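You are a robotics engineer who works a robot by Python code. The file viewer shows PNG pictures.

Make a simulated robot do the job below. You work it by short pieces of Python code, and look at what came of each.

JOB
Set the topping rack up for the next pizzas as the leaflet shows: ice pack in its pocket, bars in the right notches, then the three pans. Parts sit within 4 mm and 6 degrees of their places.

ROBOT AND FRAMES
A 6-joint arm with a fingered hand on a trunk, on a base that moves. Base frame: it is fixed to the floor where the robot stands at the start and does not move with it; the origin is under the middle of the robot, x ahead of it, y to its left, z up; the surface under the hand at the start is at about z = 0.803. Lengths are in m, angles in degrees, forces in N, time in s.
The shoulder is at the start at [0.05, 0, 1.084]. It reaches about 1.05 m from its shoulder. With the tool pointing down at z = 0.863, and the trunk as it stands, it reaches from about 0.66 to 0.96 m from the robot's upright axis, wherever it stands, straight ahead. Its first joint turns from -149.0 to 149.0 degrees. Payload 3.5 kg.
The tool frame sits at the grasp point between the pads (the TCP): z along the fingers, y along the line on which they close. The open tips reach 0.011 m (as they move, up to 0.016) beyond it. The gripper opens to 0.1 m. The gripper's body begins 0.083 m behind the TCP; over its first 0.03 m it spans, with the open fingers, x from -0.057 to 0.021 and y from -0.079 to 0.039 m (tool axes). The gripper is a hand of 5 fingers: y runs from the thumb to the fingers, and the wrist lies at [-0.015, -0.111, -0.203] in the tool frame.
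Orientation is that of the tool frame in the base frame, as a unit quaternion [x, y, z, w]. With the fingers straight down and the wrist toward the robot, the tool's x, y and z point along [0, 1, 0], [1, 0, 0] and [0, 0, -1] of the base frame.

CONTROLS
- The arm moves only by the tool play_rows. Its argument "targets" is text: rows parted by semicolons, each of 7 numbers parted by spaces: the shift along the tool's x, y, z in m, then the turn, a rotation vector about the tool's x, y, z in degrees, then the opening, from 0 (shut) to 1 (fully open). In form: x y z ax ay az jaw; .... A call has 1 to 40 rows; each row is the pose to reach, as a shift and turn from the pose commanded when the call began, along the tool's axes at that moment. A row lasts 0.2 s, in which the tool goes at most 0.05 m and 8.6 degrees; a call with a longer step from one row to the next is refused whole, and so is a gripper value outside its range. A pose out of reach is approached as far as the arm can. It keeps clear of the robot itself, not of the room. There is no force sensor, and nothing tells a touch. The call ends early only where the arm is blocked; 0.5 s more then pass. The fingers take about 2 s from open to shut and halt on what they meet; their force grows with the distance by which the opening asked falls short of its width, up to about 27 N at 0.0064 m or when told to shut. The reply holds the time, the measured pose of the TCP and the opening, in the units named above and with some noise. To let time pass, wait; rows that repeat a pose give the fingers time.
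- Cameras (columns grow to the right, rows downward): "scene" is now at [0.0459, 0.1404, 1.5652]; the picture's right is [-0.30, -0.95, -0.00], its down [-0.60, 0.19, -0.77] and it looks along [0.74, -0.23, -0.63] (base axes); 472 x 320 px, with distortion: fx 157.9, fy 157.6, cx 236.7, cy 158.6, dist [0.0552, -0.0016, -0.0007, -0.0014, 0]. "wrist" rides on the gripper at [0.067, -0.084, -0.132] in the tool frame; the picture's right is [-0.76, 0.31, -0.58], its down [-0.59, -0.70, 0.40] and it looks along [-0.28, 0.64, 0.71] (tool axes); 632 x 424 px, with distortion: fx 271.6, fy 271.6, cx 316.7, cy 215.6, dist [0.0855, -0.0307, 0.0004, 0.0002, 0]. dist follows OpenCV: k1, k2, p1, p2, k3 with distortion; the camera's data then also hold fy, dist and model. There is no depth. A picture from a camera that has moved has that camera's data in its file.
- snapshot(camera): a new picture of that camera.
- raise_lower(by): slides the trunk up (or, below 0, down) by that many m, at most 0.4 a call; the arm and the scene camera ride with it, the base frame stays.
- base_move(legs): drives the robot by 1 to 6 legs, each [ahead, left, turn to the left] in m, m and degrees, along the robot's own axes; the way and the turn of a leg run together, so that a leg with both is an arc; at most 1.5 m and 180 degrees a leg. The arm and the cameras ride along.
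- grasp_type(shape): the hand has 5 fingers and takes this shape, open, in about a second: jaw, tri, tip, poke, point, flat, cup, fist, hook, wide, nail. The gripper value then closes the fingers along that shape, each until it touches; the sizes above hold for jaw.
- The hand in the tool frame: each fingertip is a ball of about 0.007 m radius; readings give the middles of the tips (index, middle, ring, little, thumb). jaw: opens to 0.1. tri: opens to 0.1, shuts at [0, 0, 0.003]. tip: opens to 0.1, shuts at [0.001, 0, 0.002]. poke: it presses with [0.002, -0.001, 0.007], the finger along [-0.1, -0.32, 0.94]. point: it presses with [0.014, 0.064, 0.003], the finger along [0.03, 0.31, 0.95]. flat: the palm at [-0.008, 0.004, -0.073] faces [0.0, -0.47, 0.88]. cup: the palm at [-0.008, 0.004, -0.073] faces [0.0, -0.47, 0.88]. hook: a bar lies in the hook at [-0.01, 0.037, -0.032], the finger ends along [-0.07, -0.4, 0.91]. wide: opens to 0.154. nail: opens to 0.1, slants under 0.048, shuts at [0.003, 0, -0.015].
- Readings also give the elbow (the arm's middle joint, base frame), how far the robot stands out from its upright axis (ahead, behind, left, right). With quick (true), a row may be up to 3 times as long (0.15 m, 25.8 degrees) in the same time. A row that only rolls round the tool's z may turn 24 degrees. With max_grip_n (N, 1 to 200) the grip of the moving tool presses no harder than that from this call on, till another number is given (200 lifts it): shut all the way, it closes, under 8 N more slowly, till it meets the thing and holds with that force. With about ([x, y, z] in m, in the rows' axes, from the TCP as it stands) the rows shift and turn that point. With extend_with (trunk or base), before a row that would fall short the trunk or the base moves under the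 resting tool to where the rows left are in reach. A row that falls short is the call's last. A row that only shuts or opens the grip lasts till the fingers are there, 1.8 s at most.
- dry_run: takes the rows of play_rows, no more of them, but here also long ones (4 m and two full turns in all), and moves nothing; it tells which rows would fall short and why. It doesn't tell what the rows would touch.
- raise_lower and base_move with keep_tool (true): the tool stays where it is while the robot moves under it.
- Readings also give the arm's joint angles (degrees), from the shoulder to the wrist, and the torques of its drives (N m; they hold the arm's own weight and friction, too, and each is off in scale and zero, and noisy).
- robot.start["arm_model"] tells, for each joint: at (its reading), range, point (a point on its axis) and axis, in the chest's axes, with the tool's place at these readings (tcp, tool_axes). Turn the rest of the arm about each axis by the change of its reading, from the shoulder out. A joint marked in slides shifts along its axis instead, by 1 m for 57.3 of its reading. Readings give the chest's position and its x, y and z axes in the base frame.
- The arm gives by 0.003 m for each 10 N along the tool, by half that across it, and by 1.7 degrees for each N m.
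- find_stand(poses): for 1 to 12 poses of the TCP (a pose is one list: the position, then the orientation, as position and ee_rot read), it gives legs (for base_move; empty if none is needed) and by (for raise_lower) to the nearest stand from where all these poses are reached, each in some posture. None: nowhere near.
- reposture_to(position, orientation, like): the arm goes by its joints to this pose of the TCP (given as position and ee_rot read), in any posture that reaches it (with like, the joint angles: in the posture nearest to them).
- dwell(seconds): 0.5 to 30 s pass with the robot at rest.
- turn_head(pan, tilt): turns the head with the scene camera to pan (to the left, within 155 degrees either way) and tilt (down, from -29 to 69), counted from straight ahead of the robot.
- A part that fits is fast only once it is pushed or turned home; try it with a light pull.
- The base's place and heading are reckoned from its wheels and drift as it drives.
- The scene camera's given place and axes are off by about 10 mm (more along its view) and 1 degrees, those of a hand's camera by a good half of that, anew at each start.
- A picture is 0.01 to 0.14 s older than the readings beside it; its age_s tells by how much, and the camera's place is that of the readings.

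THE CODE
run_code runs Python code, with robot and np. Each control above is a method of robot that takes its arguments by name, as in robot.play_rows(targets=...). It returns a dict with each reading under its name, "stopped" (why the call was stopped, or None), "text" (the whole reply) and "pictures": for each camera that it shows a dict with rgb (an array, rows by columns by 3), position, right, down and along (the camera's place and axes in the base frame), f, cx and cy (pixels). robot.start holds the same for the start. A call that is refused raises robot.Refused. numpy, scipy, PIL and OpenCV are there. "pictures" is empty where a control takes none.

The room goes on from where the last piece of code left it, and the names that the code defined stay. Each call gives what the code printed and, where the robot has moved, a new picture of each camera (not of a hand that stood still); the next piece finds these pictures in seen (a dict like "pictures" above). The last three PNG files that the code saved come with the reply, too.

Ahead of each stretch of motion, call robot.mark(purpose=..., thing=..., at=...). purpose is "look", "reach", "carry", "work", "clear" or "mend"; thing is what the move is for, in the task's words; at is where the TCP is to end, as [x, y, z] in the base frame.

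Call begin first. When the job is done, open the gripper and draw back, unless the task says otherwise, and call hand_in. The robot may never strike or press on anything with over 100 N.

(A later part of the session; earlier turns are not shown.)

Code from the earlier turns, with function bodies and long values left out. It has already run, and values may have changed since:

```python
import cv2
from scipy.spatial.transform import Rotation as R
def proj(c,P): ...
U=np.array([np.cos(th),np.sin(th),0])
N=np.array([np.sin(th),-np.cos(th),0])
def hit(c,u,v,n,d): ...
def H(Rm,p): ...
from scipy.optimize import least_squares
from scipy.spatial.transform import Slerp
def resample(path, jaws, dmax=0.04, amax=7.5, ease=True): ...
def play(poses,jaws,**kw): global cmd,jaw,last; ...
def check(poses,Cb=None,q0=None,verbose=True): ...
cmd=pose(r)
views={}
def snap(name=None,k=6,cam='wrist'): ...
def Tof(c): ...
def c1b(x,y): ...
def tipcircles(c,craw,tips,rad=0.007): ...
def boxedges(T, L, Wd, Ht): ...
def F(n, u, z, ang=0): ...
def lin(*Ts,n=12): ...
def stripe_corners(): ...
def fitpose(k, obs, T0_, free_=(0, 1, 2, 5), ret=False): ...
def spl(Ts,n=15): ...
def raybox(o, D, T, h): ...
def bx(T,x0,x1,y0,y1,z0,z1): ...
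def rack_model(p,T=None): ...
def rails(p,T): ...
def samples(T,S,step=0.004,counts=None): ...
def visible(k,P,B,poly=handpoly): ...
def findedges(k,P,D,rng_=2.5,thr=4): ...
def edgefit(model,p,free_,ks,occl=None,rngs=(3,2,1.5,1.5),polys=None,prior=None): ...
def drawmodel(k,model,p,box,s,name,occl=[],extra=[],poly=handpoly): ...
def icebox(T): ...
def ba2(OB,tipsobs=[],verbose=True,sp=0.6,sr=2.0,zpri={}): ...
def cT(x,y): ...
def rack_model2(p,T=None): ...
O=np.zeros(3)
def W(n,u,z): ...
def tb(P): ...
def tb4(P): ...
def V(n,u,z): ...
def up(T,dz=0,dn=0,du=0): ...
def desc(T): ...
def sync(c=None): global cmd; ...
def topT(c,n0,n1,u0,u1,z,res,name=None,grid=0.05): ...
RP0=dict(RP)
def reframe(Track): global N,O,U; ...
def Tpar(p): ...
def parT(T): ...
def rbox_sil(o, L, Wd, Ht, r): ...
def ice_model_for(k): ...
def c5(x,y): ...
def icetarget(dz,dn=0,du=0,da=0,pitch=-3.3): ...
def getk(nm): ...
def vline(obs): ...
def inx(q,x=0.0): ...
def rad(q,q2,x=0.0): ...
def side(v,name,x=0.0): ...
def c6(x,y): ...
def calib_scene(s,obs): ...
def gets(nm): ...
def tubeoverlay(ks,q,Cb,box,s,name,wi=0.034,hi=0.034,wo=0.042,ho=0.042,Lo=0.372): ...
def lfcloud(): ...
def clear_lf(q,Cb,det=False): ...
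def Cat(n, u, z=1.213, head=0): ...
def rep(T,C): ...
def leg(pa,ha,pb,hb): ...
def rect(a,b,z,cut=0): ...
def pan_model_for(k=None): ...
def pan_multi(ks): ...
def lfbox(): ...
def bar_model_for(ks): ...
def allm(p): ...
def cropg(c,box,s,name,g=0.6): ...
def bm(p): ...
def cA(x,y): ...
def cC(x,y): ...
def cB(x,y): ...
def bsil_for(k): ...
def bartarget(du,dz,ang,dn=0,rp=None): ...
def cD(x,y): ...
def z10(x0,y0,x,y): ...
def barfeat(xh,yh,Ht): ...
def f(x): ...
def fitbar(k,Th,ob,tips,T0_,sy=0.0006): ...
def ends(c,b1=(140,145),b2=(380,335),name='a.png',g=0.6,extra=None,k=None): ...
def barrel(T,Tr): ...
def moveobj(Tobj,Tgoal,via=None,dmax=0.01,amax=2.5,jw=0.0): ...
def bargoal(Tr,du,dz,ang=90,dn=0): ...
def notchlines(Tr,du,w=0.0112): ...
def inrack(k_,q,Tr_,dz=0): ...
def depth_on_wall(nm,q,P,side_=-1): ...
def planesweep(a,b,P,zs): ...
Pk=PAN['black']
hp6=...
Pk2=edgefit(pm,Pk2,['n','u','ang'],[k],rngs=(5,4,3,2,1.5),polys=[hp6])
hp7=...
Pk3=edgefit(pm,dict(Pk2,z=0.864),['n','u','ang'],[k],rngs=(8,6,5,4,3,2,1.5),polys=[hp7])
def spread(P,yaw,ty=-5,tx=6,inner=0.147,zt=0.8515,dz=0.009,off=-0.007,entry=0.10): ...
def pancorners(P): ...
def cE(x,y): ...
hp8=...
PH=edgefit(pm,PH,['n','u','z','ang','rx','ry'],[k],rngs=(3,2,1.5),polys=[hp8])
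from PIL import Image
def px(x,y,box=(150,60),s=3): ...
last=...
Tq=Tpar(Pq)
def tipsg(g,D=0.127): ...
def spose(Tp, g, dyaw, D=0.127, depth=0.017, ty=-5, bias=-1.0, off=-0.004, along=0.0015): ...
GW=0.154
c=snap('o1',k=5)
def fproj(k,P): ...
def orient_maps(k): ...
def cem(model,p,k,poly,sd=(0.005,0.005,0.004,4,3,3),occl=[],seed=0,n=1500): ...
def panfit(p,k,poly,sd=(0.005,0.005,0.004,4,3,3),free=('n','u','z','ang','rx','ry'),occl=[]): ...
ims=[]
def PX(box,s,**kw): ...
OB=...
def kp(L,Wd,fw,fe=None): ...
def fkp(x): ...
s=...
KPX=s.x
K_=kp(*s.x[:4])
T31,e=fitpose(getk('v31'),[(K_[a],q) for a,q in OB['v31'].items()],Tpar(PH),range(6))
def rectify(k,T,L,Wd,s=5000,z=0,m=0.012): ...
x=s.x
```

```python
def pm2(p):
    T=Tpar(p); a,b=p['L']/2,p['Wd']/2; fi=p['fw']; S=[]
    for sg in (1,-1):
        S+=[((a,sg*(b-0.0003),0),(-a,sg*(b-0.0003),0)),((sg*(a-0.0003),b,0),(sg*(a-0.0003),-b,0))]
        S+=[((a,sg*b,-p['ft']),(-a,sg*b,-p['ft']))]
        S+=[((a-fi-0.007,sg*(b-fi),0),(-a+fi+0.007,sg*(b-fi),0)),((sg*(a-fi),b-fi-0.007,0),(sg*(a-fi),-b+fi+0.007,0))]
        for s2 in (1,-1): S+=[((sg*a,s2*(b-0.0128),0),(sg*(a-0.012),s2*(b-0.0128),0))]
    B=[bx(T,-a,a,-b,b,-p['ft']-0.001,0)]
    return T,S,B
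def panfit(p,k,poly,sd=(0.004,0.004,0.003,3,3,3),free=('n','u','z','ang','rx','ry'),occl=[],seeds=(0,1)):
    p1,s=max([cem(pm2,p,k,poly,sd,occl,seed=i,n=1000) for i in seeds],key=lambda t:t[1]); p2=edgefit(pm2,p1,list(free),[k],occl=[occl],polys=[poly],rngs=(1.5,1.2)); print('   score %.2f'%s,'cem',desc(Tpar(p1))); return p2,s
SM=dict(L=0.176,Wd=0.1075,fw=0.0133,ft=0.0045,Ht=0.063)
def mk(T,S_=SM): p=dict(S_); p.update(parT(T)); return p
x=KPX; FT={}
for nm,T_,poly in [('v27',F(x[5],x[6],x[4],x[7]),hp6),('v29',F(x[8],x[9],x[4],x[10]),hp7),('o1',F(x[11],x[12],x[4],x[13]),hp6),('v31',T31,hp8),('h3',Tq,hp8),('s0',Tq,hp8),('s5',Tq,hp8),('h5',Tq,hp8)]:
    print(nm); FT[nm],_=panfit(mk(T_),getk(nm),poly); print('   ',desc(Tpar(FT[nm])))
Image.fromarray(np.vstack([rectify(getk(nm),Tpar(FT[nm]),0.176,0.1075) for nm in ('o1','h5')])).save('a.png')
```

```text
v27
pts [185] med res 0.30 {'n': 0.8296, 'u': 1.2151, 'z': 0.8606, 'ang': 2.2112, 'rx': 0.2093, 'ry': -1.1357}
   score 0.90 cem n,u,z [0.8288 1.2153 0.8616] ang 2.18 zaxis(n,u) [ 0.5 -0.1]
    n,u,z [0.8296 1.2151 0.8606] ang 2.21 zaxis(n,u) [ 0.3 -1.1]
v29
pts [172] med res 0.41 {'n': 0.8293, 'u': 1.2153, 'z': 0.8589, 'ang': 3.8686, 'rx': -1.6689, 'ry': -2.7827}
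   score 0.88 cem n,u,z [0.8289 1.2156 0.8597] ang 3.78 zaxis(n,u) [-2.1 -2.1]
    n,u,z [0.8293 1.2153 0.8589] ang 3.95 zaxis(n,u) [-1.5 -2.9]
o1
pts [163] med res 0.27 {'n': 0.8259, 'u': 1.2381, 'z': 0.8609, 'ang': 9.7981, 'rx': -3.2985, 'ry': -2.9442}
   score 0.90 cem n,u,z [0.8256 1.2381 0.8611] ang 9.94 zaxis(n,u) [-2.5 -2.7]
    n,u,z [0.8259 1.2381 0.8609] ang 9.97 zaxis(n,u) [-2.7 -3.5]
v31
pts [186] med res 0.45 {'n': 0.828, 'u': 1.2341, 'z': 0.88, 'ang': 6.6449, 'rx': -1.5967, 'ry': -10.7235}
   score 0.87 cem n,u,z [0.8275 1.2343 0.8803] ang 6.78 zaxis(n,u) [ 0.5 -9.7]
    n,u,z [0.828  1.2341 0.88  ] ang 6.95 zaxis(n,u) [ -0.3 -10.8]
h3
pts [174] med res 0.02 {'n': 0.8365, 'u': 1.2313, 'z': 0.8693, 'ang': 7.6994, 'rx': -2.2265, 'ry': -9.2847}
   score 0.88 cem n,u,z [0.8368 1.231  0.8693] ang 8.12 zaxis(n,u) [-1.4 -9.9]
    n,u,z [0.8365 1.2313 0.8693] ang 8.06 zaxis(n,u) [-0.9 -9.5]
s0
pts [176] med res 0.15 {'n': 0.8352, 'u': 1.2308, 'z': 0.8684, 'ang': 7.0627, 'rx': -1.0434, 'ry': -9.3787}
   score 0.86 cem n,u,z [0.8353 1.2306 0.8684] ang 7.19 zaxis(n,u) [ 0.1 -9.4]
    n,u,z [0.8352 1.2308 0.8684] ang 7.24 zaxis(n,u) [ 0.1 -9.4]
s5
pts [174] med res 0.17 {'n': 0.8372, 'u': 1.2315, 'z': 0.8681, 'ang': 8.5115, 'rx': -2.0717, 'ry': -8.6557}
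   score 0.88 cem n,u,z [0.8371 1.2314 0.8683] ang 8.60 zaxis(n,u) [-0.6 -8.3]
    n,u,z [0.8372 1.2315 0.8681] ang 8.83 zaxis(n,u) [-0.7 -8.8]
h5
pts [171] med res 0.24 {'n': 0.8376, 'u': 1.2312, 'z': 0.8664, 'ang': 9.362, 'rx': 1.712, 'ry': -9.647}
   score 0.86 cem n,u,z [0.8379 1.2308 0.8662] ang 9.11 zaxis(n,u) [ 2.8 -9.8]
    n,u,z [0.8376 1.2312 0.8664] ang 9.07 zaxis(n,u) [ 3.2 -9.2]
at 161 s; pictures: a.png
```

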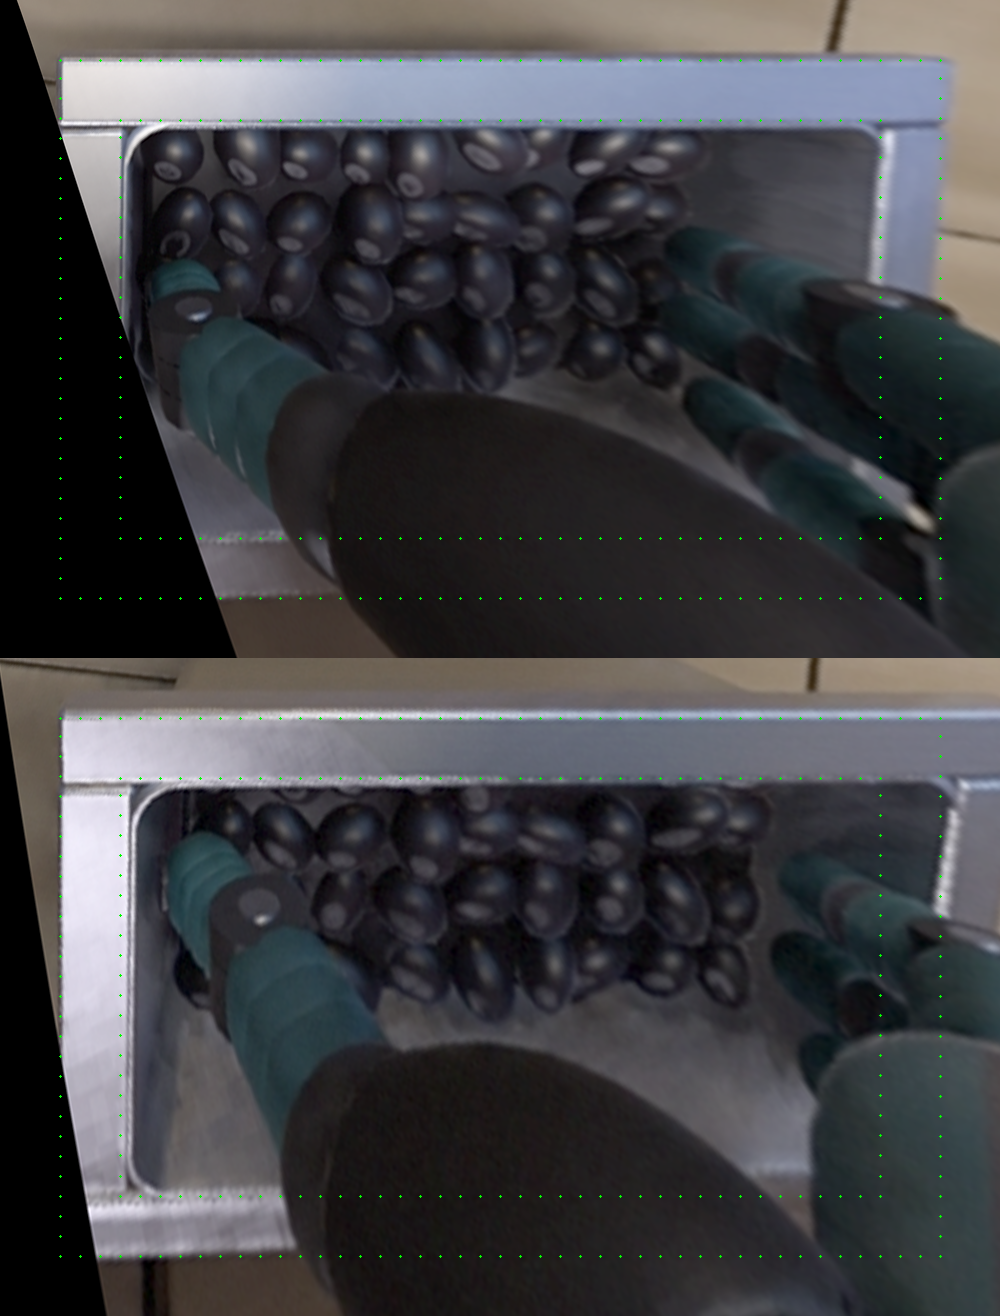

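```python
sync(c)
Tl=F(0.8245,1.2375,0.862,9.4)
gs=[0.107,0.113,0.121,0.129,0.137,0.145,0.154]
ps=[spose(Tl,g,91.5,depth=0.0175,off=-0.002,along=0.001) for g in gs]; js=[g/GW for g in gs]
ps+=[ps[-1]]*2; js+=[1.0]*2
robot.mark(purpose='reach',thing='olive pan',at=[float(v) for v in ps[-1][:3,3]])
r=play(ps,js); print(r['fingertips'])
cg=snap('o2',k=1); cg['frame']=(O.copy(),N.copy(),U.copy())
Tg_=cmd.copy()
ps=[up(Tg_,z) for z in (0.002,0.007,0.014,0.02)]
robot.mark(purpose='carry',thing='olive pan',at=[float(v) for v in ps[-1][:3,3]])
r=play(ps,[1.0]*4); print(r['fingertips'],r['joint torques'])
c=snap('o3',k=1); c['frame']=(O.copy(),N.copy(),U.copy())
def stab(nm,Tp): return rectify(getk(nm),Tp,0.176,0.1075)
Image.fromarray(np.vstack([stab('o2',Tl),stab('o3',Tof(c)@np.linalg.inv(Tof(cg))@Tl)])).save('a.png')
```

```text
sync mm [ 0.9 -0.1  0.6] deg 0.3
t 163.5 tcp [0.826 1.217 0.843] err mm [-0.4  0.1  0.7] deg [-0.1 -0.1  0.1] gap 0.1445 q [-17.6, 78.6, 0.0, 16.2, 27.4, -72.5, -91.9] stopped None
[[0.0064, 0.0768, -0.0187], [-0.0109, 0.0775, -0.0153], [-0.0268, 0.0801, -0.0185], [-0.0466, 0.0764, -0.0432], [-0.0096, -0.0455, 0.0039]]
t 164.9 tcp [0.827 1.217 0.862] err mm [ 0.2 -0.1 -0.4] deg [-0.1  0.1  0.2] gap 0.1436 q [-17.6, 80.0, 0.0, 16.0, 27.3, -73.9, -91.3] stopped None
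[[0.006, 0.0835, -0.0207], [-0.011, 0.0837, -0.0173], [-0.0256, 0.0846, -0.0206], [-0.0466, 0.0764, -0.0432], [-0.0023, -0.0399, 0.0048]] [-1.06, 22.66, 0.0, -7.18, 0.82, -0.13, 0.18]
at 165 s; pictures: scene, wrist, a.png
```

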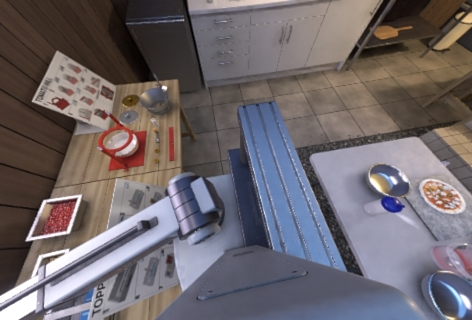

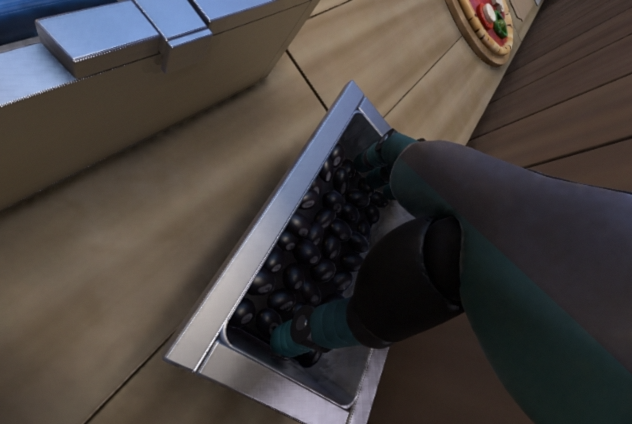

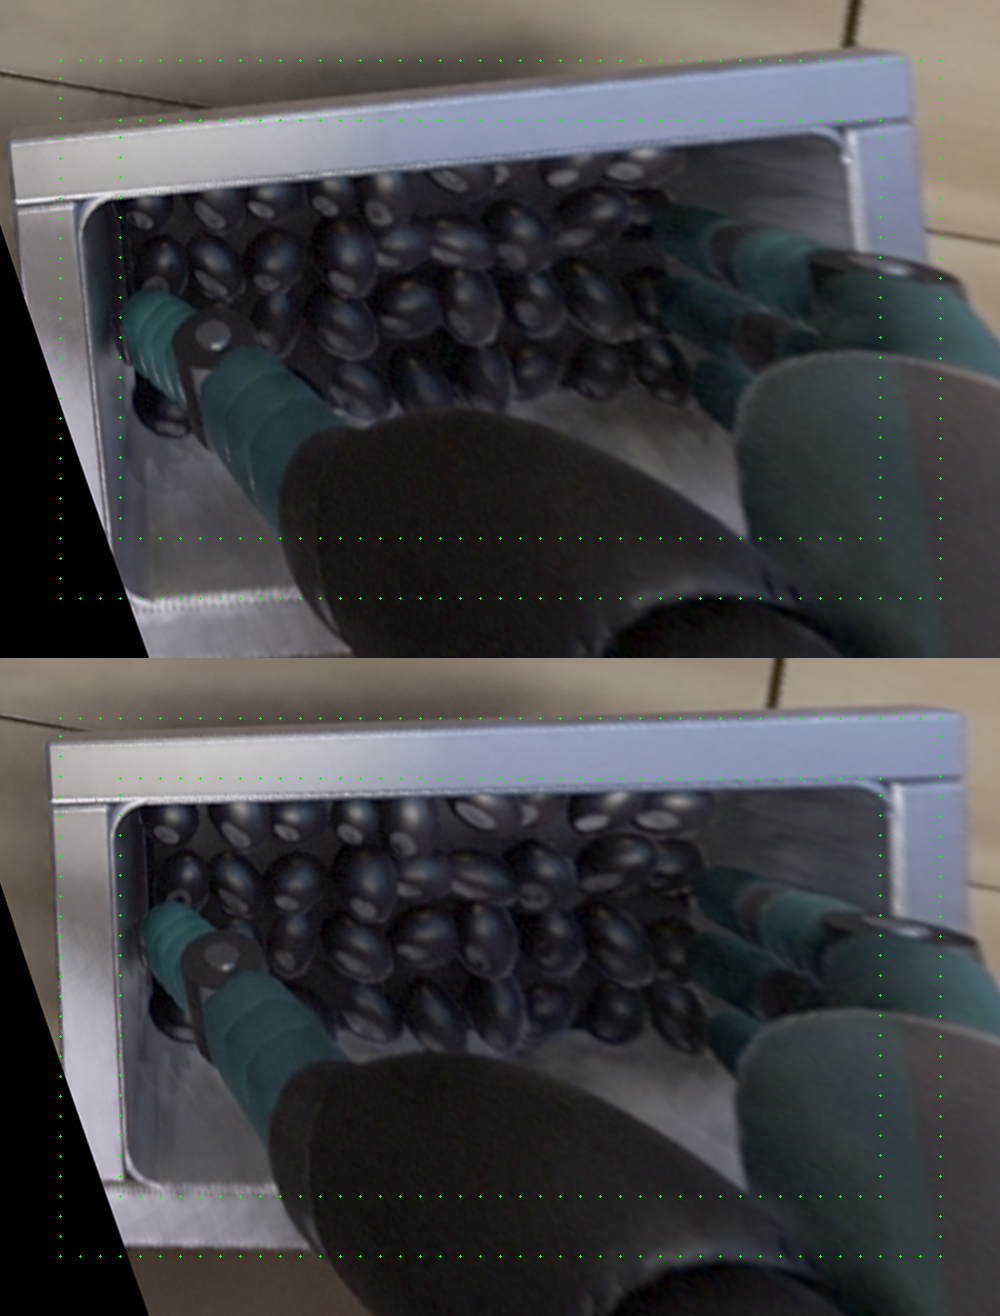

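```python
KP=kp(0.176,0.107,0.013,0.0123)
def unrect(k,T,pts,L=0.176,Wd=0.1075,s=5000,m=0.012,oy=0):
    return {a:fproj(k,(T@np.r_[-L/2-m+x/s,Wd/2+m-(y-oy)/s,0,1])[:3]) for a,(x,y) in pts.items()}
k=getk('o3'); Tpred=Tof(c)@np.linalg.inv(Tof(cg))@Tl
ob=unrect(k,Tpred,dict(LF=(966,711),sLF=(966,778),iLF=(892,782),RF=(48,742),sRF=(50,805),iRF=(110,803),iRB=(123,1185)),oy=658)
T3,e=fitpose(k,[(KP[a],q) for a,q in ob.items()],Tpred,range(6)); print(desc(T3),e)
rel=np.linalg.inv(T3)@Tof(c)
for t in last['fingertips']: print((rel@np.r_[t,1])[:3].round(4))
# patch tracker in the rim plane
def patch(k,T,ctr,hw,s=2500):
    g=np.arange(-round(hw*s),round(hw*s)+1)/s; X,Y_=np.meshgrid(ctr[0]+g,ctr[1]+g); P=np.stack([X,Y_,X*0],-1)@T[:3,:3].T+T[:3,3]; uv=fproj(k,P).astype('f4')
    im=cv2.remap((k['rgb'].astype('f4')/255)**0.6,uv[...,0],uv[...,1],cv2.INTER_CUBIC,borderMode=cv2.BORDER_REPLICATE); im=cv2.GaussianBlur(im,(0,0),1.0)
    gx=np.sqrt((cv2.Sobel(im,cv2.CV_32F,1,0)**2).mean(2))/8; gy=np.sqrt((cv2.Sobel(im,cv2.CV_32F,0,1)**2).mean(2))/8; m=np.hypot(gx,gy)+1e-6; e=np.tanh(m/0.015)
    return np.stack([e*(gx/m)**2,e*(gy/m)**2],-1).astype('f4')
def trackpan(k,T0,kr,Tr_,ctrs,rng=(0.012,0.004,0.002),hw=0.0105,s=2500,verbose=True):
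    T=T0; tp=[patch(kr,Tr_,c_,hw) for c_ in ctrs]
    for rg in rng:
        obs=[];sc=[]
        for c_,t_ in zip(ctrs,tp):
            M=cv2.matchTemplate(patch(k,T,c_,hw+rg),t_,cv2.TM_CCOEFF_NORMED); n_=(M.shape[0]-1)//2; j,i=np.unravel_index(M[1:-1,1:-1].argmax(),(M.shape[0]-2,)*2); j+=1;i+=1
            sub=lambda a,b,c: float(np.clip(0.5*(a-c)/min(a-2*b+c,-1e-6),-0.5,0.5))
            d=np.array([i+sub(*M[j,i-1:i+2])-n_,j+sub(*M[j-1:j+2,i])-n_])/s
            obs.append((np.r_[c_,0],fproj(k,(T@np.r_[c_+d,0,1])[:3]))); sc.append(M[j,i])
        T,e=fitpose(k,obs,T,range(6))
    if verbose: print('track',desc(T),'rms %.2f'%e,np.round(sc,2))
    return T,e,min(sc)
CT4=[np.array(v) for v in [(0.081,0.046),(-0.081,0.046),(-0.073,-0.041),(0.079,0.030),(-0.079,0.030)]]
for nm,T0_ in [('o2',Tl),('v31',T31),('h3',Tq),('s0',Tq),('s5',Tq),('h5',Tq)]:
    print(nm,end=' '); trackpan(getk(nm),T0_,k,T3,CT4[:3])
Image.fromarray(stab('o3',T3)).save('a.png')
```

```text
n,u,z [0.8252 1.2366 0.8799] ang 11.66 zaxis(n,u) [ 3.1 -1.5] 0.5945901763190069
[ 0.0652  0.0078 -0.0172]
[ 0.0645 -0.0095 -0.0183]
[ 0.066  -0.0236 -0.0134]
[ 0.0626 -0.0413  0.013 ]
[-0.0609  0.0007 -0.0148]
o2 track n,u,z [0.8267 1.2288 0.8605] ang 13.67 zaxis(n,u) [-0.6 -5.1] rms 3.04 [0.55 0.53 0.34]
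v31 track n,u,z [0.8257 1.2347 0.8823] ang 5.41 zaxis(n,u) [ 3.2 -6.1] rms 0.00 [0.88 0.83 0.76]
h3 track n,u,z [0.8289 1.2324 0.8801] ang 6.81 zaxis(n,u) [ 5.8 -5.2] rms 0.00 [0.81 0.77 0.64]
s0 track n,u,z [0.8277 1.2319 0.8793] ang 5.92 zaxis(n,u) [ 7.1 -4.8] rms 0.00 [0.8  0.77 0.62]
s5 track n,u,z [0.829  1.2326 0.8794] ang 7.56 zaxis(n,u) [ 6.  -4.3] rms 0.00 [0.79 0.78 0.6 ]
h5 track n,u,z [0.8295 1.2323 0.8776] ang 7.88 zaxis(n,u) [ 9.3 -5. ] rms 0.00 [0.75 0.8  0.48]
at 165 s; pictures: a.png
```

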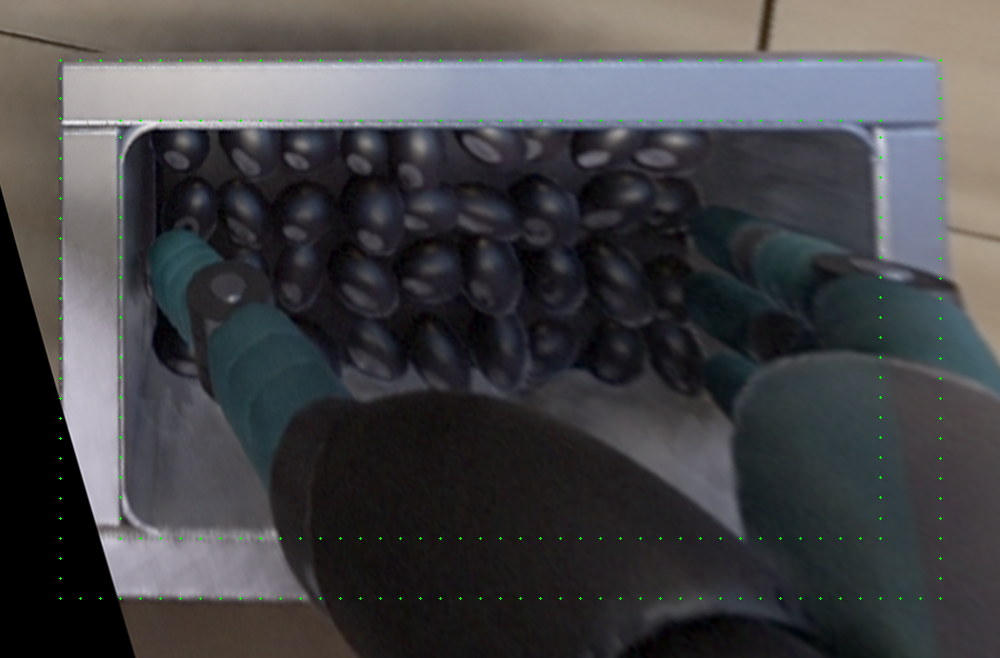

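```python
TH3=np.linalg.inv(Tof(views['o3']))@T3   # pan in tool frame
Tinv=np.linalg.inv(TH3)
Tr0=F(0.6123,1.1456,0.8938,-0.2)
def seat(Tr,du,dz,ang=90,dn=0): return bargoal(Tr,du,dz,ang,dn)
Pw=[T3,F(0.818,1.238,0.935,16),F(0.77,1.25,0.978,35),F(0.66,1.275,0.982,78),seat(Tr0,0.135,0.070)]
Tw=[cmd]+[A@Tinv for A in Pw[1:]]
path=spl(Tw); ps,_=resample(path,[0]*len(path),dmax=0.028,amax=6.5); check(ps)
low=[]
for A in ps:
    Tp=A@TH3; cs=np.array([tb4((Tp@np.r_[a,b,-0.061,1])[:3]) for a in (0.076,-0.076) for b in (0.042,-0.042)]); low.append((round(cs[:,0].min(),3),round(cs[:,2].min(),3)))
print(low)
assert all(n_>0.725 or z_>0.901 for n_,z_ in low)
robot.mark(purpose='carry',thing='olive pan',at=[float(v) for v in ps[-1][:3,3]])
r=play(ps,[1.0]*len(ps)); print(r['fingertips'])
c=snap('o4',k=2); c['frame']=(O.copy(),N.copy(),U.copy()); k=getk('o4')
Tp4=Tof(c)@TH3
Image.fromarray(stab('o4',Tp4)).save('a.png')
RP4=dict(RP0); RP4.update(n=0.6123,u=1.1456,z=0.8938,ang=-0.2)
drawmodel(k,rack_model,RP4,np.array([0,0,632,424]),2,'b.png',poly=hp8,occl=[bx(Tp4,-0.09,0.09,-0.056,0.056,-0.008,0.002),bx(Tp4,-0.076,0.076,-0.042,0.042,-0.061,0)])
```

```text
rows 15 min leaflet clear 0.049 at 0 qmin [ -31.    81.2    0.    10.9   19.2 -103.4 -148.8] qmax [-17.7  87.7   0.   15.7  26.9 -74.6 -91.6] max step [1.7 2.1 0.  0.7 1.2 3.7 4.8]
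[(np.float64(0.765), np.float64(0.832)), (np.float64(0.76), np.float64(0.86)), (np.float64(0.748), np.float64(0.885)), (np.float64(0.727), np.float64(0.903)), (np.float64(0.704), np.float64(0.915)), (np.float64(0.683), np.float64(0.918)), (np.float64(0.664), np.float64(0.919)), (np.float64(0.648), np.float64(0.92)), (np.float64(0.632), np.float64(0.92)), (np.float64(0.616), np.float64(0.921)), (np.float64(0.6), np.float64(0.921)), (np.float64(0.584), np.float64(0.921)), (np.float64(0.566), np.float64(0.919)), (np.float64(0.546), np.float64(0.908)), (np.float64(0.537), np.float64(0.903))]
t 168.6 tcp [0.632 1.279 0.945] err mm [-1.7  0.7  0.2] deg [ 0.1 -0.2  0.2] gap 0.1436 q [-31.0, 86.1, 0.0, 10.9, 19.2, -103.3, -149.0] stopped None
[[0.006, 0.0835, -0.0207], [-0.0111, 0.0844, -0.016], [-0.0277, 0.0841, -0.0193], [-0.0466, 0.0764, -0.0432], [-0.0021, -0.0414, 0.0061]]
at 169 s; pictures: scene, wrist, a.png, b.png
```

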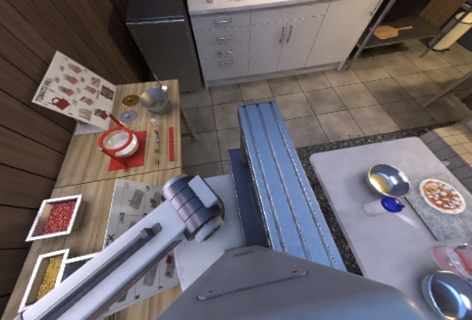

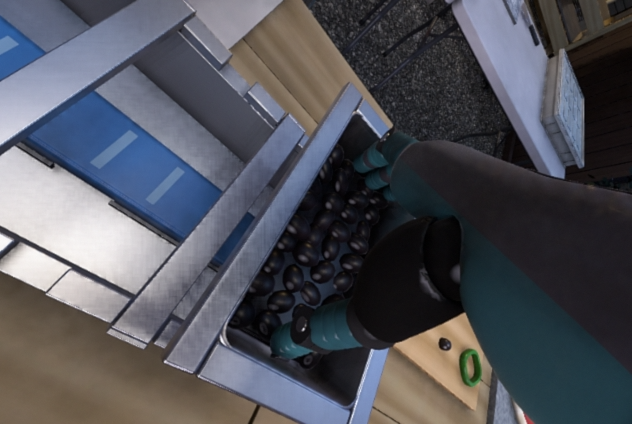

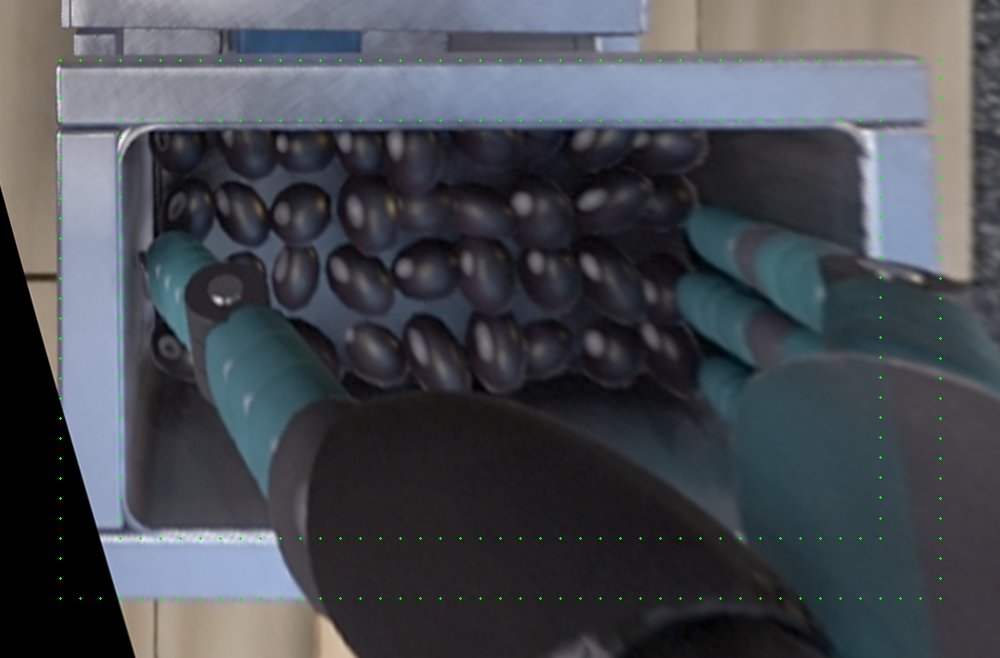

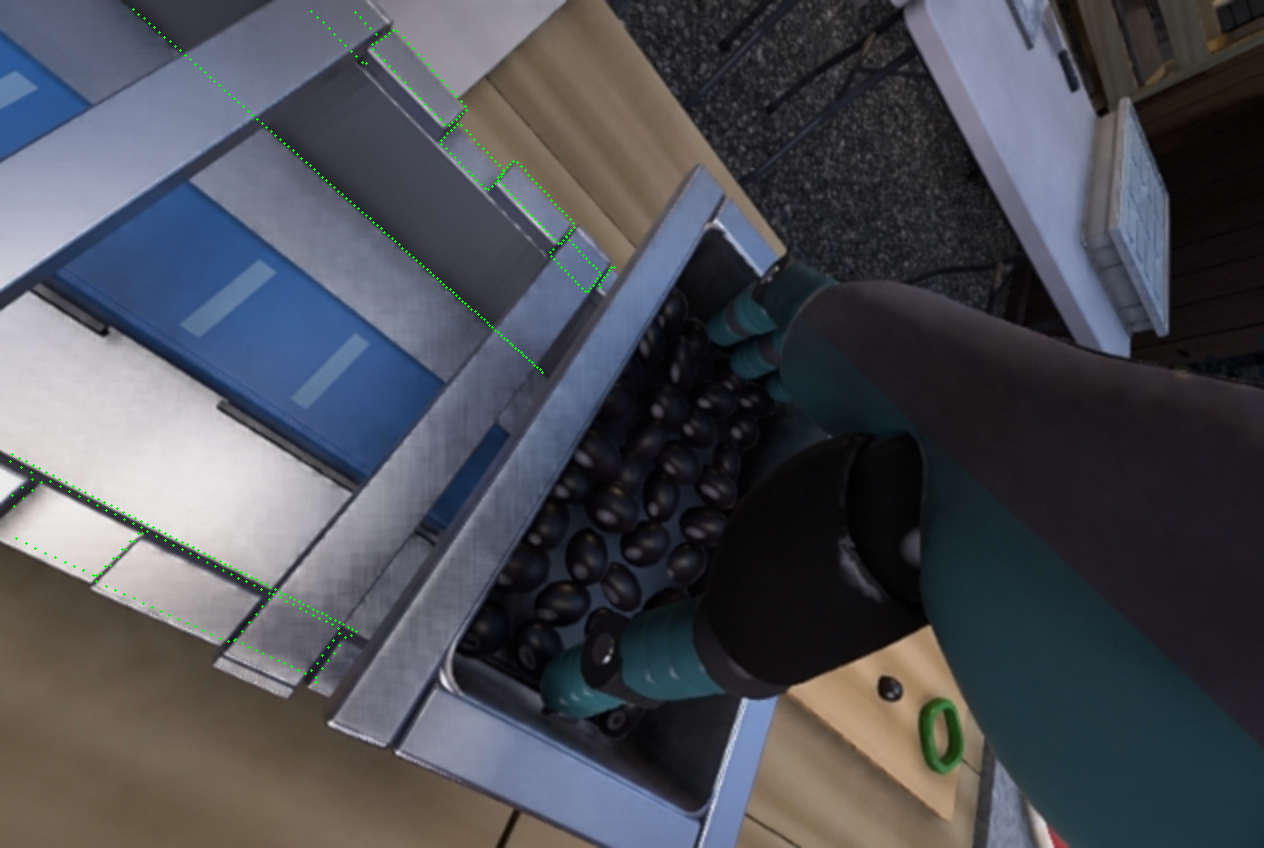

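```python
def fitpan(k,T0,pts,lines=(),KP=KP):
    # pts: name->uv ; lines: (axis,value,uv)
    def mkT(x): return T0@H(R.from_rotvec(x[3:]).as_matrix(),x[:3])
    def f(x):
        T=mkT(x); res=[fproj(k,(T@np.r_[KP[a],1])[:3])-q for a,q in pts.items()]; Ti=np.linalg.inv(T)
        for ax,val,q in lines:
            p=(Ti@np.r_[hit(k,q[0],q[1],T[:3,2],T[:3,2]@T[:3,3]),1])[:3]; p[ax]=val; p2=p.copy(); p2[1-ax]+=0.002
            a,b=fproj(k,(T@np.r_[p,1])[:3]),fproj(k,(T@np.r_[p2,1])[:3]); t=(b-a)/np.linalg.norm(b-a); res.append([1.5*(t[0]*(q-a)[1]-t[1]*(q-a)[0])])
        return np.concatenate(res)
    s=least_squares(f,np.zeros(6),x_scale=0.01); return mkT(s.x),np.sqrt(np.mean(s.fun**2))
ob=unrect(k,Tp4,dict(LF=(931,59),sLF=(933,124),iLF=(872,126),RF=(56,66),sRF=(58,131),iRF=(118,130),iRB=(124,534)))
ln=unrect(k,Tp4,dict(a=(938,270),b=(150,601),c=(300,602)))
T4,e=fitpan(k,Tp4,ob,[(0,0.088,ln['a']),(1,-0.0535,ln['b']),(1,-0.0535,ln['c'])]); print(desc(T4),e)
T4b,e=fitpan(k,Tp4,ob); print(desc(T4b),e, 'pred',desc(Tp4))
def rackbars(p):
    T,S,B=rack_model(p); S=list(S); B=list(B)
    for du in (0.0808,-0.0275): B.append(bx(T,du-0.012,du+0.012,-0.1,0.1,-0.012,0.002))
    return T,S,B
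def panocc(Tp,b=0.054): return [bx(Tp,-0.091,0.091,-b-0.003,b+0.003,-0.008,0.002),bx(Tp,-0.078,0.078,-b+0.01,b-0.01,-0.063,0)]
R4=dict(RP4); R4['n']+=0.002
R4=edgefit(rackbars,R4,['n','u','z','ang'],[k],occl=[panocc(T4)],polys=[hp8],rngs=(4,3,2,1.5))
drawmodel(k,rackbars,R4,np.array([0,0,340,380]),3,'b.png',poly=hp8,occl=panocc(T4))
Tr4=F(R4['n'],R4['u'],R4['z'],R4['ang'])
Image.fromarray(rectify(k,Tr4@H(np.eye(3),[0.04,0,0]),0.16,0.1816)).save('a.png')
```

```text
n,u,z [0.6129 1.2808 0.9624] ang 90.67 zaxis(n,u) [ 0.6 -1.1] 0.34538337136499486
n,u,z [0.6129 1.2808 0.9623] ang 90.65 zaxis(n,u) [ 0.6 -0.8] 0.34742172194522086 pred n,u,z [0.6126 1.2801 0.9631] ang 89.95 zaxis(n,u) [-0.1 -0. ]
pts [155] med res 0.27 {'n': 0.6136, 'u': 1.1456, 'z': 0.8938, 'ang': -0.3079}
at 169 s; pictures: b.png, a.png
```

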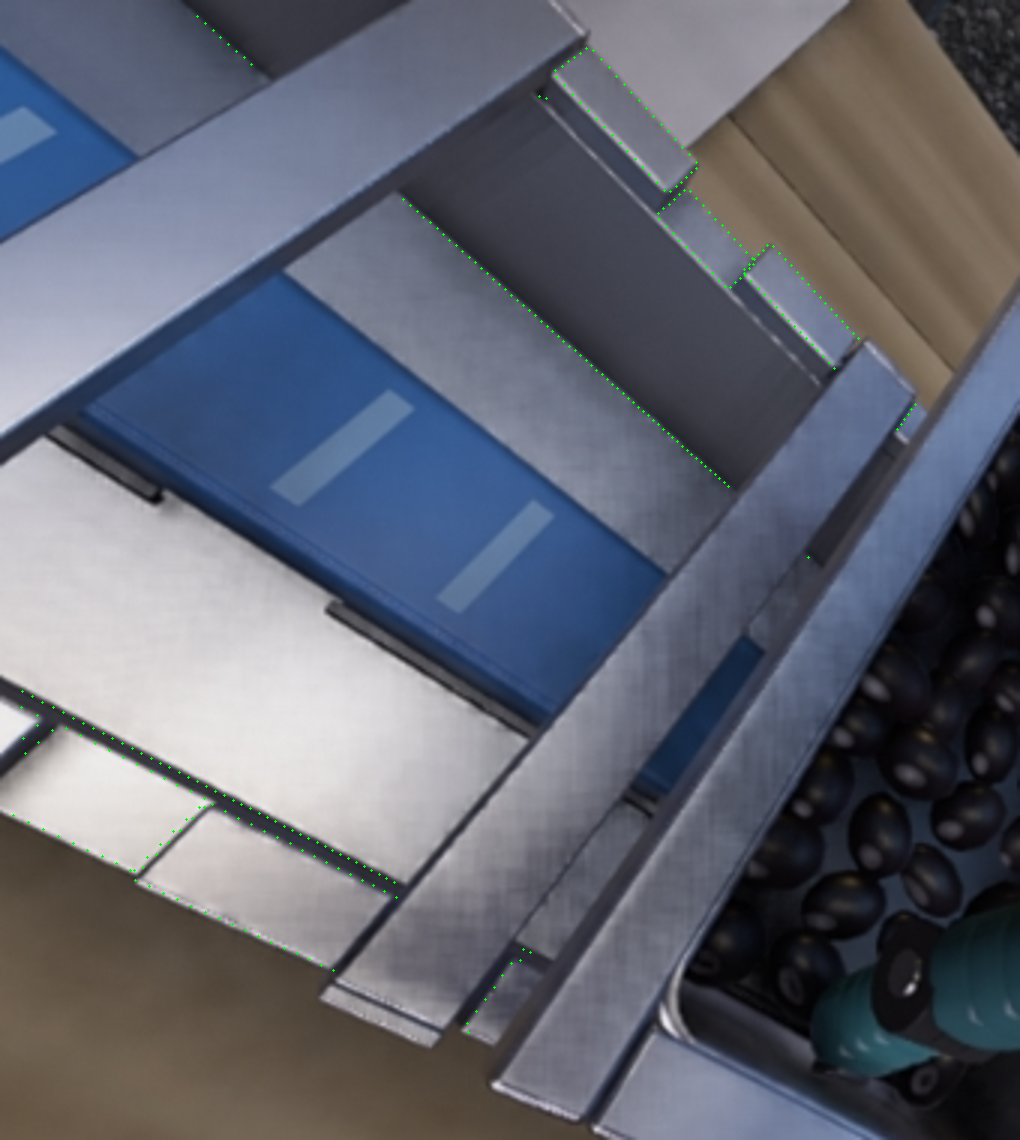

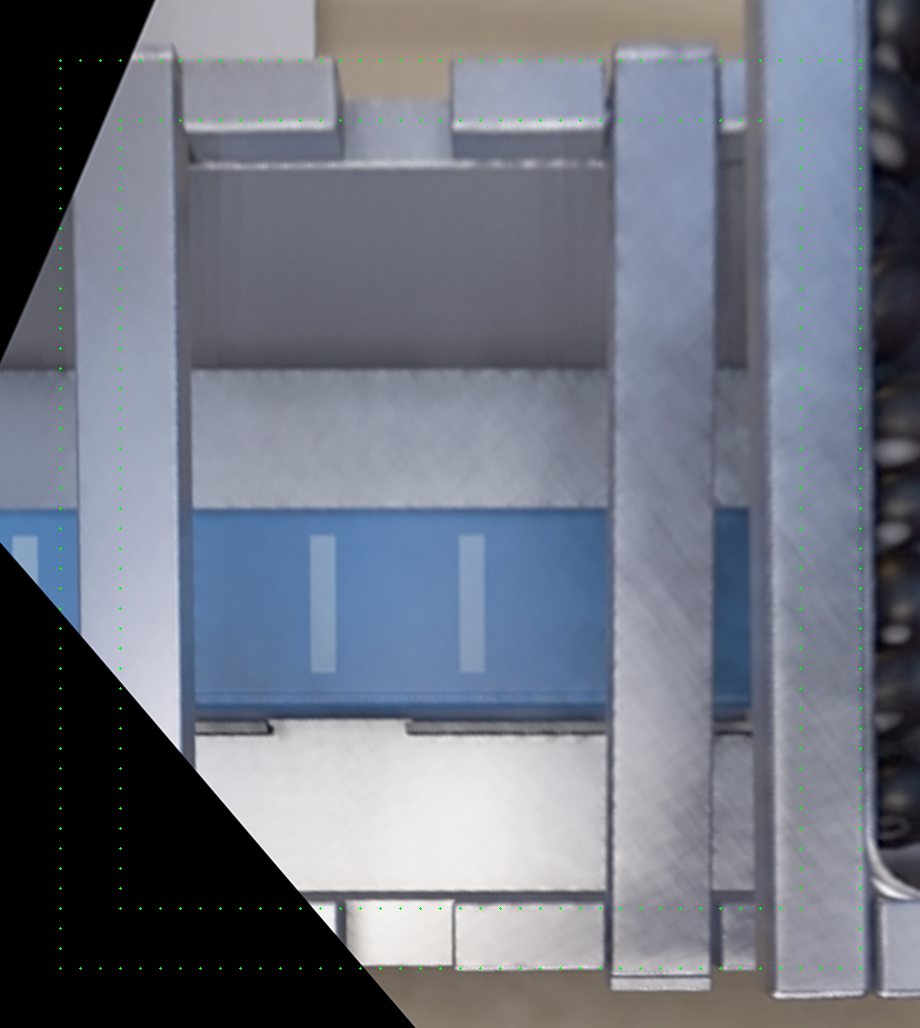

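```python
k4=getk('o4'); TH4=np.linalg.inv(Tof(views['o4']))@T4
def look(nm,k_=1):
    c=snap(nm,k=k_); c['frame']=(O.copy(),N.copy(),U.copy()); return c,getk(nm)
c,k=look('o5'); T5,e,s=trackpan(k,Tof(c)@TH4,k4,T4,CT4[:3]+[CT4[4]],rng=(0.008,0.003,0.002))
assert e<1.2 and s>0.55
T5[:3,:3]=Slerp([0,1],R.from_matrix([(Tof(c)@TH4)[:3,:3],T5[:3,:3]]))(0.8).as_matrix()
M_=np.linalg.inv(T5)@cmd
ps=[seat(Tr4,0.135,dz)@M_ for dz in (0.067,0.065,0.060,0.054,0.048)]
robot.mark(purpose='carry',thing='olive pan',at=[float(v) for v in (seat(Tr4,0.135,0.005)@M_)[:3,3]])
r=play(ps,[1.0]*len(ps)); print(r['fingertips'],r['joint torques'])
TH5=np.linalg.inv(Tof(c))@T5
c,k=look('o6'); T6,e,s=trackpan(k,Tof(c)@TH5,k4,T4,CT4[:3]+[CT4[4]],rng=(0.008,0.003,0.002))
P6=parT(T6); okk=e<1.2 and s>0.5 and P6['z']-Tr4[2,3]<0.051 and max(abs(P6['rx']),abs(P6['ry']))<3
print('ok',okk)
if okk:
    ps=[seat(Tr4,0.135,dz)@M_ for dz in (0.041,0.031,0.021,0.012,0.007,0.005)]
    r=play(ps,[1.0]*len(ps)); print(r['fingertips'],r['joint torques'])
    c,k=look('o7'); T7,e,s=trackpan(k,Tof(c)@TH5,k4,T4,CT4[:3]+[CT4[4]],rng=(0.008,0.003,0.002))
```

```text
track n,u,z [0.6131 1.2808 0.9618] ang 90.74 zaxis(n,u) [0.6 0.1] rms 0.06 [0.95 0.86 0.96 0.85]
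t 172.2 tcp [0.635 1.278 0.925] err mm [-0.3 -0.1 -0.1] deg [ 0.1 -0.1  0.2] gap 0.1436 q [-30.9, 84.4, 0.0, 10.9, 18.9, -101.1, -148.7] stopped None
[[0.0069, 0.0837, -0.0204], [-0.0111, 0.0844, -0.016], [-0.0279, 0.0841, -0.0206], [-0.0466, 0.0764, -0.0432], [-0.0021, -0.0414, 0.0061]] [-0.9, 19.91, -0.46, -5.43, 0.48, -0.82, 0.12]
track n,u,z [0.6146 1.2791 0.9423] ang 89.72 zaxis(n,u) [-0.8 -1.9] rms 0.04 [0.96 0.83 0.96 0.8 ]
ok True
t 174.1 tcp [0.634 1.277 0.885] err mm [-0.6 -0.4  2.6] deg [0.1 0.5 0.1] gap 0.1434 q [-30.8, 80.9, 0.0, 11.4, 18.9, -98.3, -149.7] stopped None
[[0.0058, 0.0832, -0.02], [-0.0111, 0.0844, -0.016], [-0.027, 0.0839, -0.0188], [-0.0466, 0.0764, -0.0432], [-0.0009, -0.0406, 0.0057]] [-2.2, 14.21, -0.63, -4.24, 0.37, 0.13, -0.01]
track n,u,z [0.6137 1.2791 0.9013] ang 89.77 zaxis(n,u) [0.2 0.4] rms 0.11 [0.89 0.65 0.94 0.73]
at 174 s; pictures: scene, wrist
```

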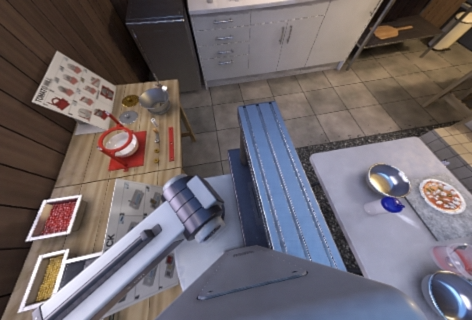

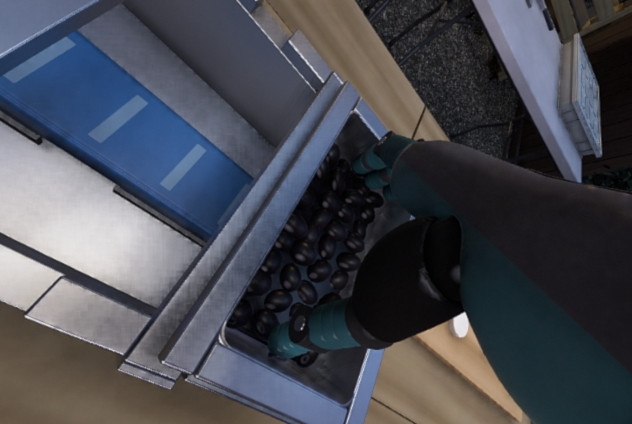

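```python
R7=edgefit(rackbars,R4,['n','u','z','ang'],[k],occl=[panocc(T7)],polys=[hp8],rngs=(4,3,2,1.5)); Tr7=F(R7['n'],R7['u'],R7['z'],R7['ang'])
print(parT(F(0,0,0,0)@np.linalg.inv(Tr7)@T7))
Image.fromarray(stab('o7',T7)).save('a.png')
Image.fromarray(rectify(k,Tr7@H(np.eye(3),[0.108,0,0]),0.168,0.1816)).save('b.png')
cropg(c,(110,290,260,424),7,'c.png',0.7)
```

```text
pts [107] med res 0.29 {'n': 0.6133, 'u': 1.1466, 'z': 0.894, 'ang': -0.5884}
{'n': np.float64(-0.000993255319061651), 'u': np.float64(0.13256267636130742), 'z': np.float64(0.007343373669154274), 'ang': np.float64(90.36177520734807), 'rx': np.float64(0.441535127221143), 'ry': np.float64(-0.19979884979437468)}
at 174 s; pictures: a.png, b.png, c.png
```

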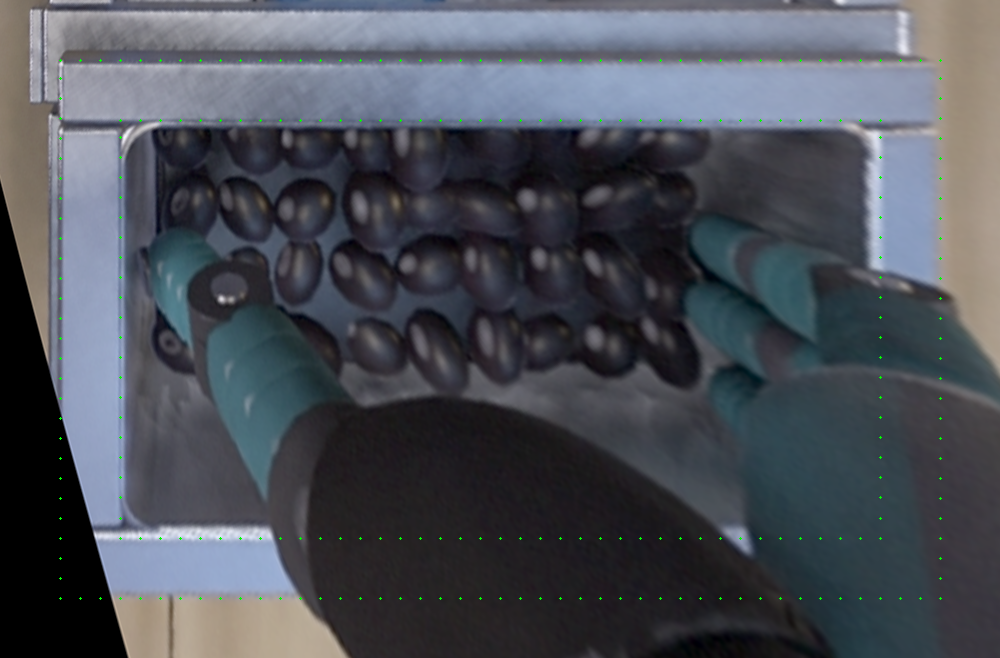

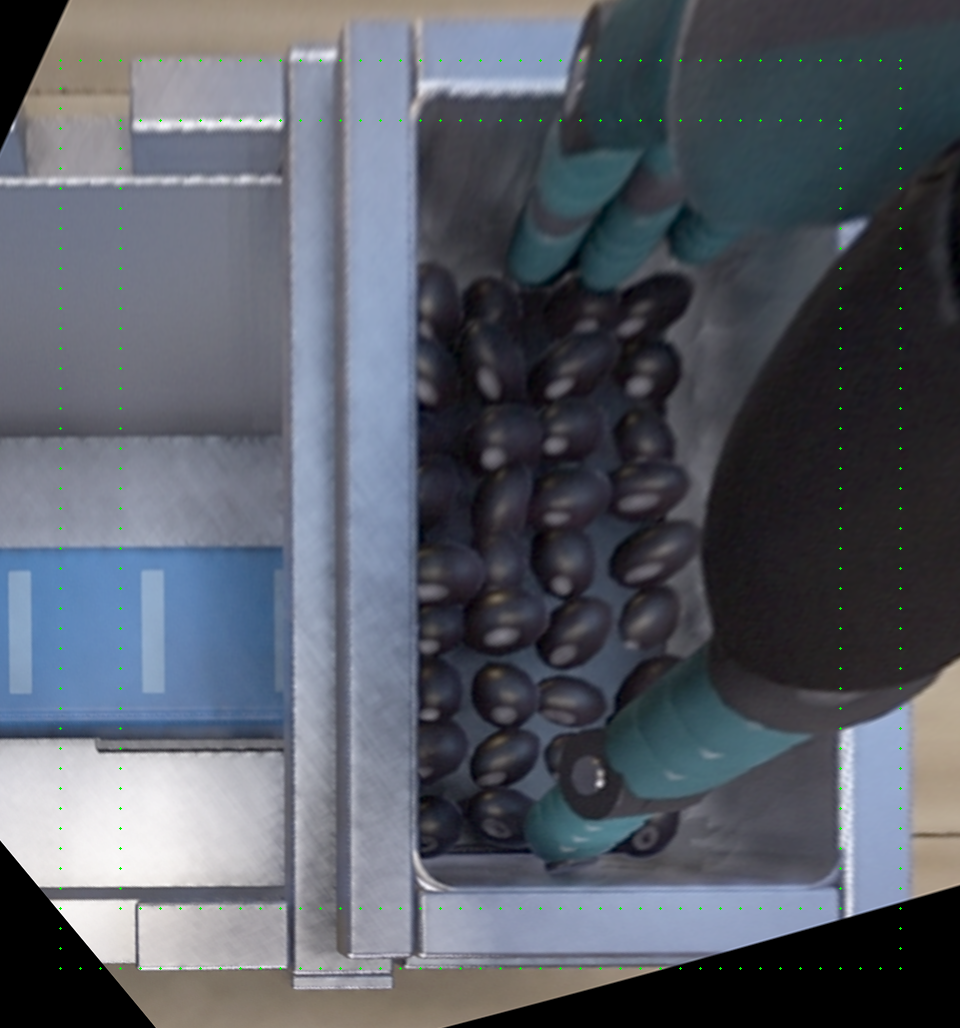

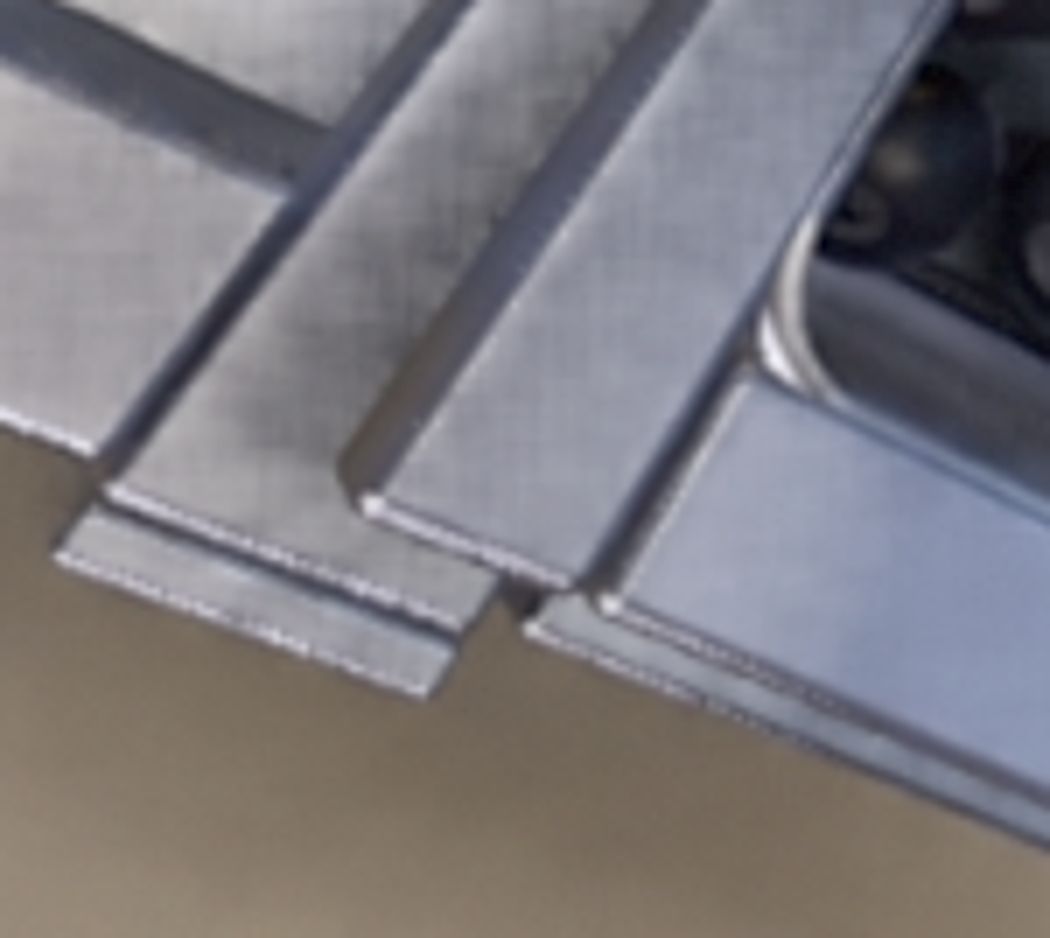

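```python
k7=getk('o7'); T7m=T7.copy()
C0=cmd.copy()
ps=[up(C0,0.0035,0.0003,0.001),up(C0,0.0045,0.0007,0.003),up(C0,0.003,0.0007,0.0032),up(C0,0.0018,0.0007,0.0032)]; js=[1.0]*4
Ts=up(T7,0,0.0007,0.0032); Pz=parT(Ts); Ts=F(Pz['n'],Pz['u'],Pz['z'],Pz['ang'])
D0=up(C0,0.0025,0.0007,0.0032)@np.linalg.inv(spose(Ts,0.154,90))
r=play(ps,js)
ps=[];js=[]
for g in (0.144,0.133,0.122,0.112,0.104):
    ps.append(D0@spose(Ts,g,90)); js.append(g/GW)
check(ps)
robot.mark(purpose='clear',thing='olive pan',at=[float(v) for v in ps[-1][:3,3]])
r=play(ps,js); print(r['fingertips'],r['joint torques'])
c,k=look('o8',5)
R8=edgefit(rackbars,R7,['n','u','z','ang'],[k],occl=[panocc(Ts)],polys=[hp6],rngs=(4,3,2,1.5)); Tr8=F(R8['n'],R8['u'],R8['z'],R8['ang'])
Image.fromarray(rectify(k,Tr8@H(np.eye(3),[0.108,0,0]),0.168,0.1816)).save('b.png')
Image.fromarray(stab('o8',seat(Tr8,0.135,0.0065))).save('a.png')
```

```text
t 177.5 tcp [0.634 1.281 0.884] err mm [-1.8  0.2  0.3] deg [ 0.4  0.5 -0. ] gap 0.1439 q [-31.0, 81.0, 0.0, 11.5, 19.3, -98.2, -149.6] stopped None
rows 5 min leaflet clear 0.042 at 3 qmin [ -30.9   80.2    0.    11.6   20.1 -106.4 -149.4] qmax [ -30.5   80.9    0.    12.3   24.  -100.  -149.2] max step [0.2 0.3 0.  0.3 1.4 2.2 0.1]
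t 179.0 tcp [0.612 1.281 0.887] err mm [-1.1 -0.4 -0.3] deg [-0.  -0.4  0.5] gap 0.1085 q [-30.6, 80.3, 0.0, 12.3, 23.6, -106.4, -149.5] stopped None
[[0.0061, 0.0592, -0.0022], [-0.0112, 0.0592, 0.0028], [-0.0268, 0.0607, -0.0006], [-0.0435, 0.0558, -0.0219], [-0.0004, -0.0633, -0.0005]] [-0.65, 17.73, -0.27, -6.6, 0.25, -0.75, 0.13]
pts [95] med res 0.22 {'n': 0.6128, 'u': 1.1464, 'z': 0.8943, 'ang': -0.389}
at 179 s; pictures: scene, wrist, b.png, a.png
```

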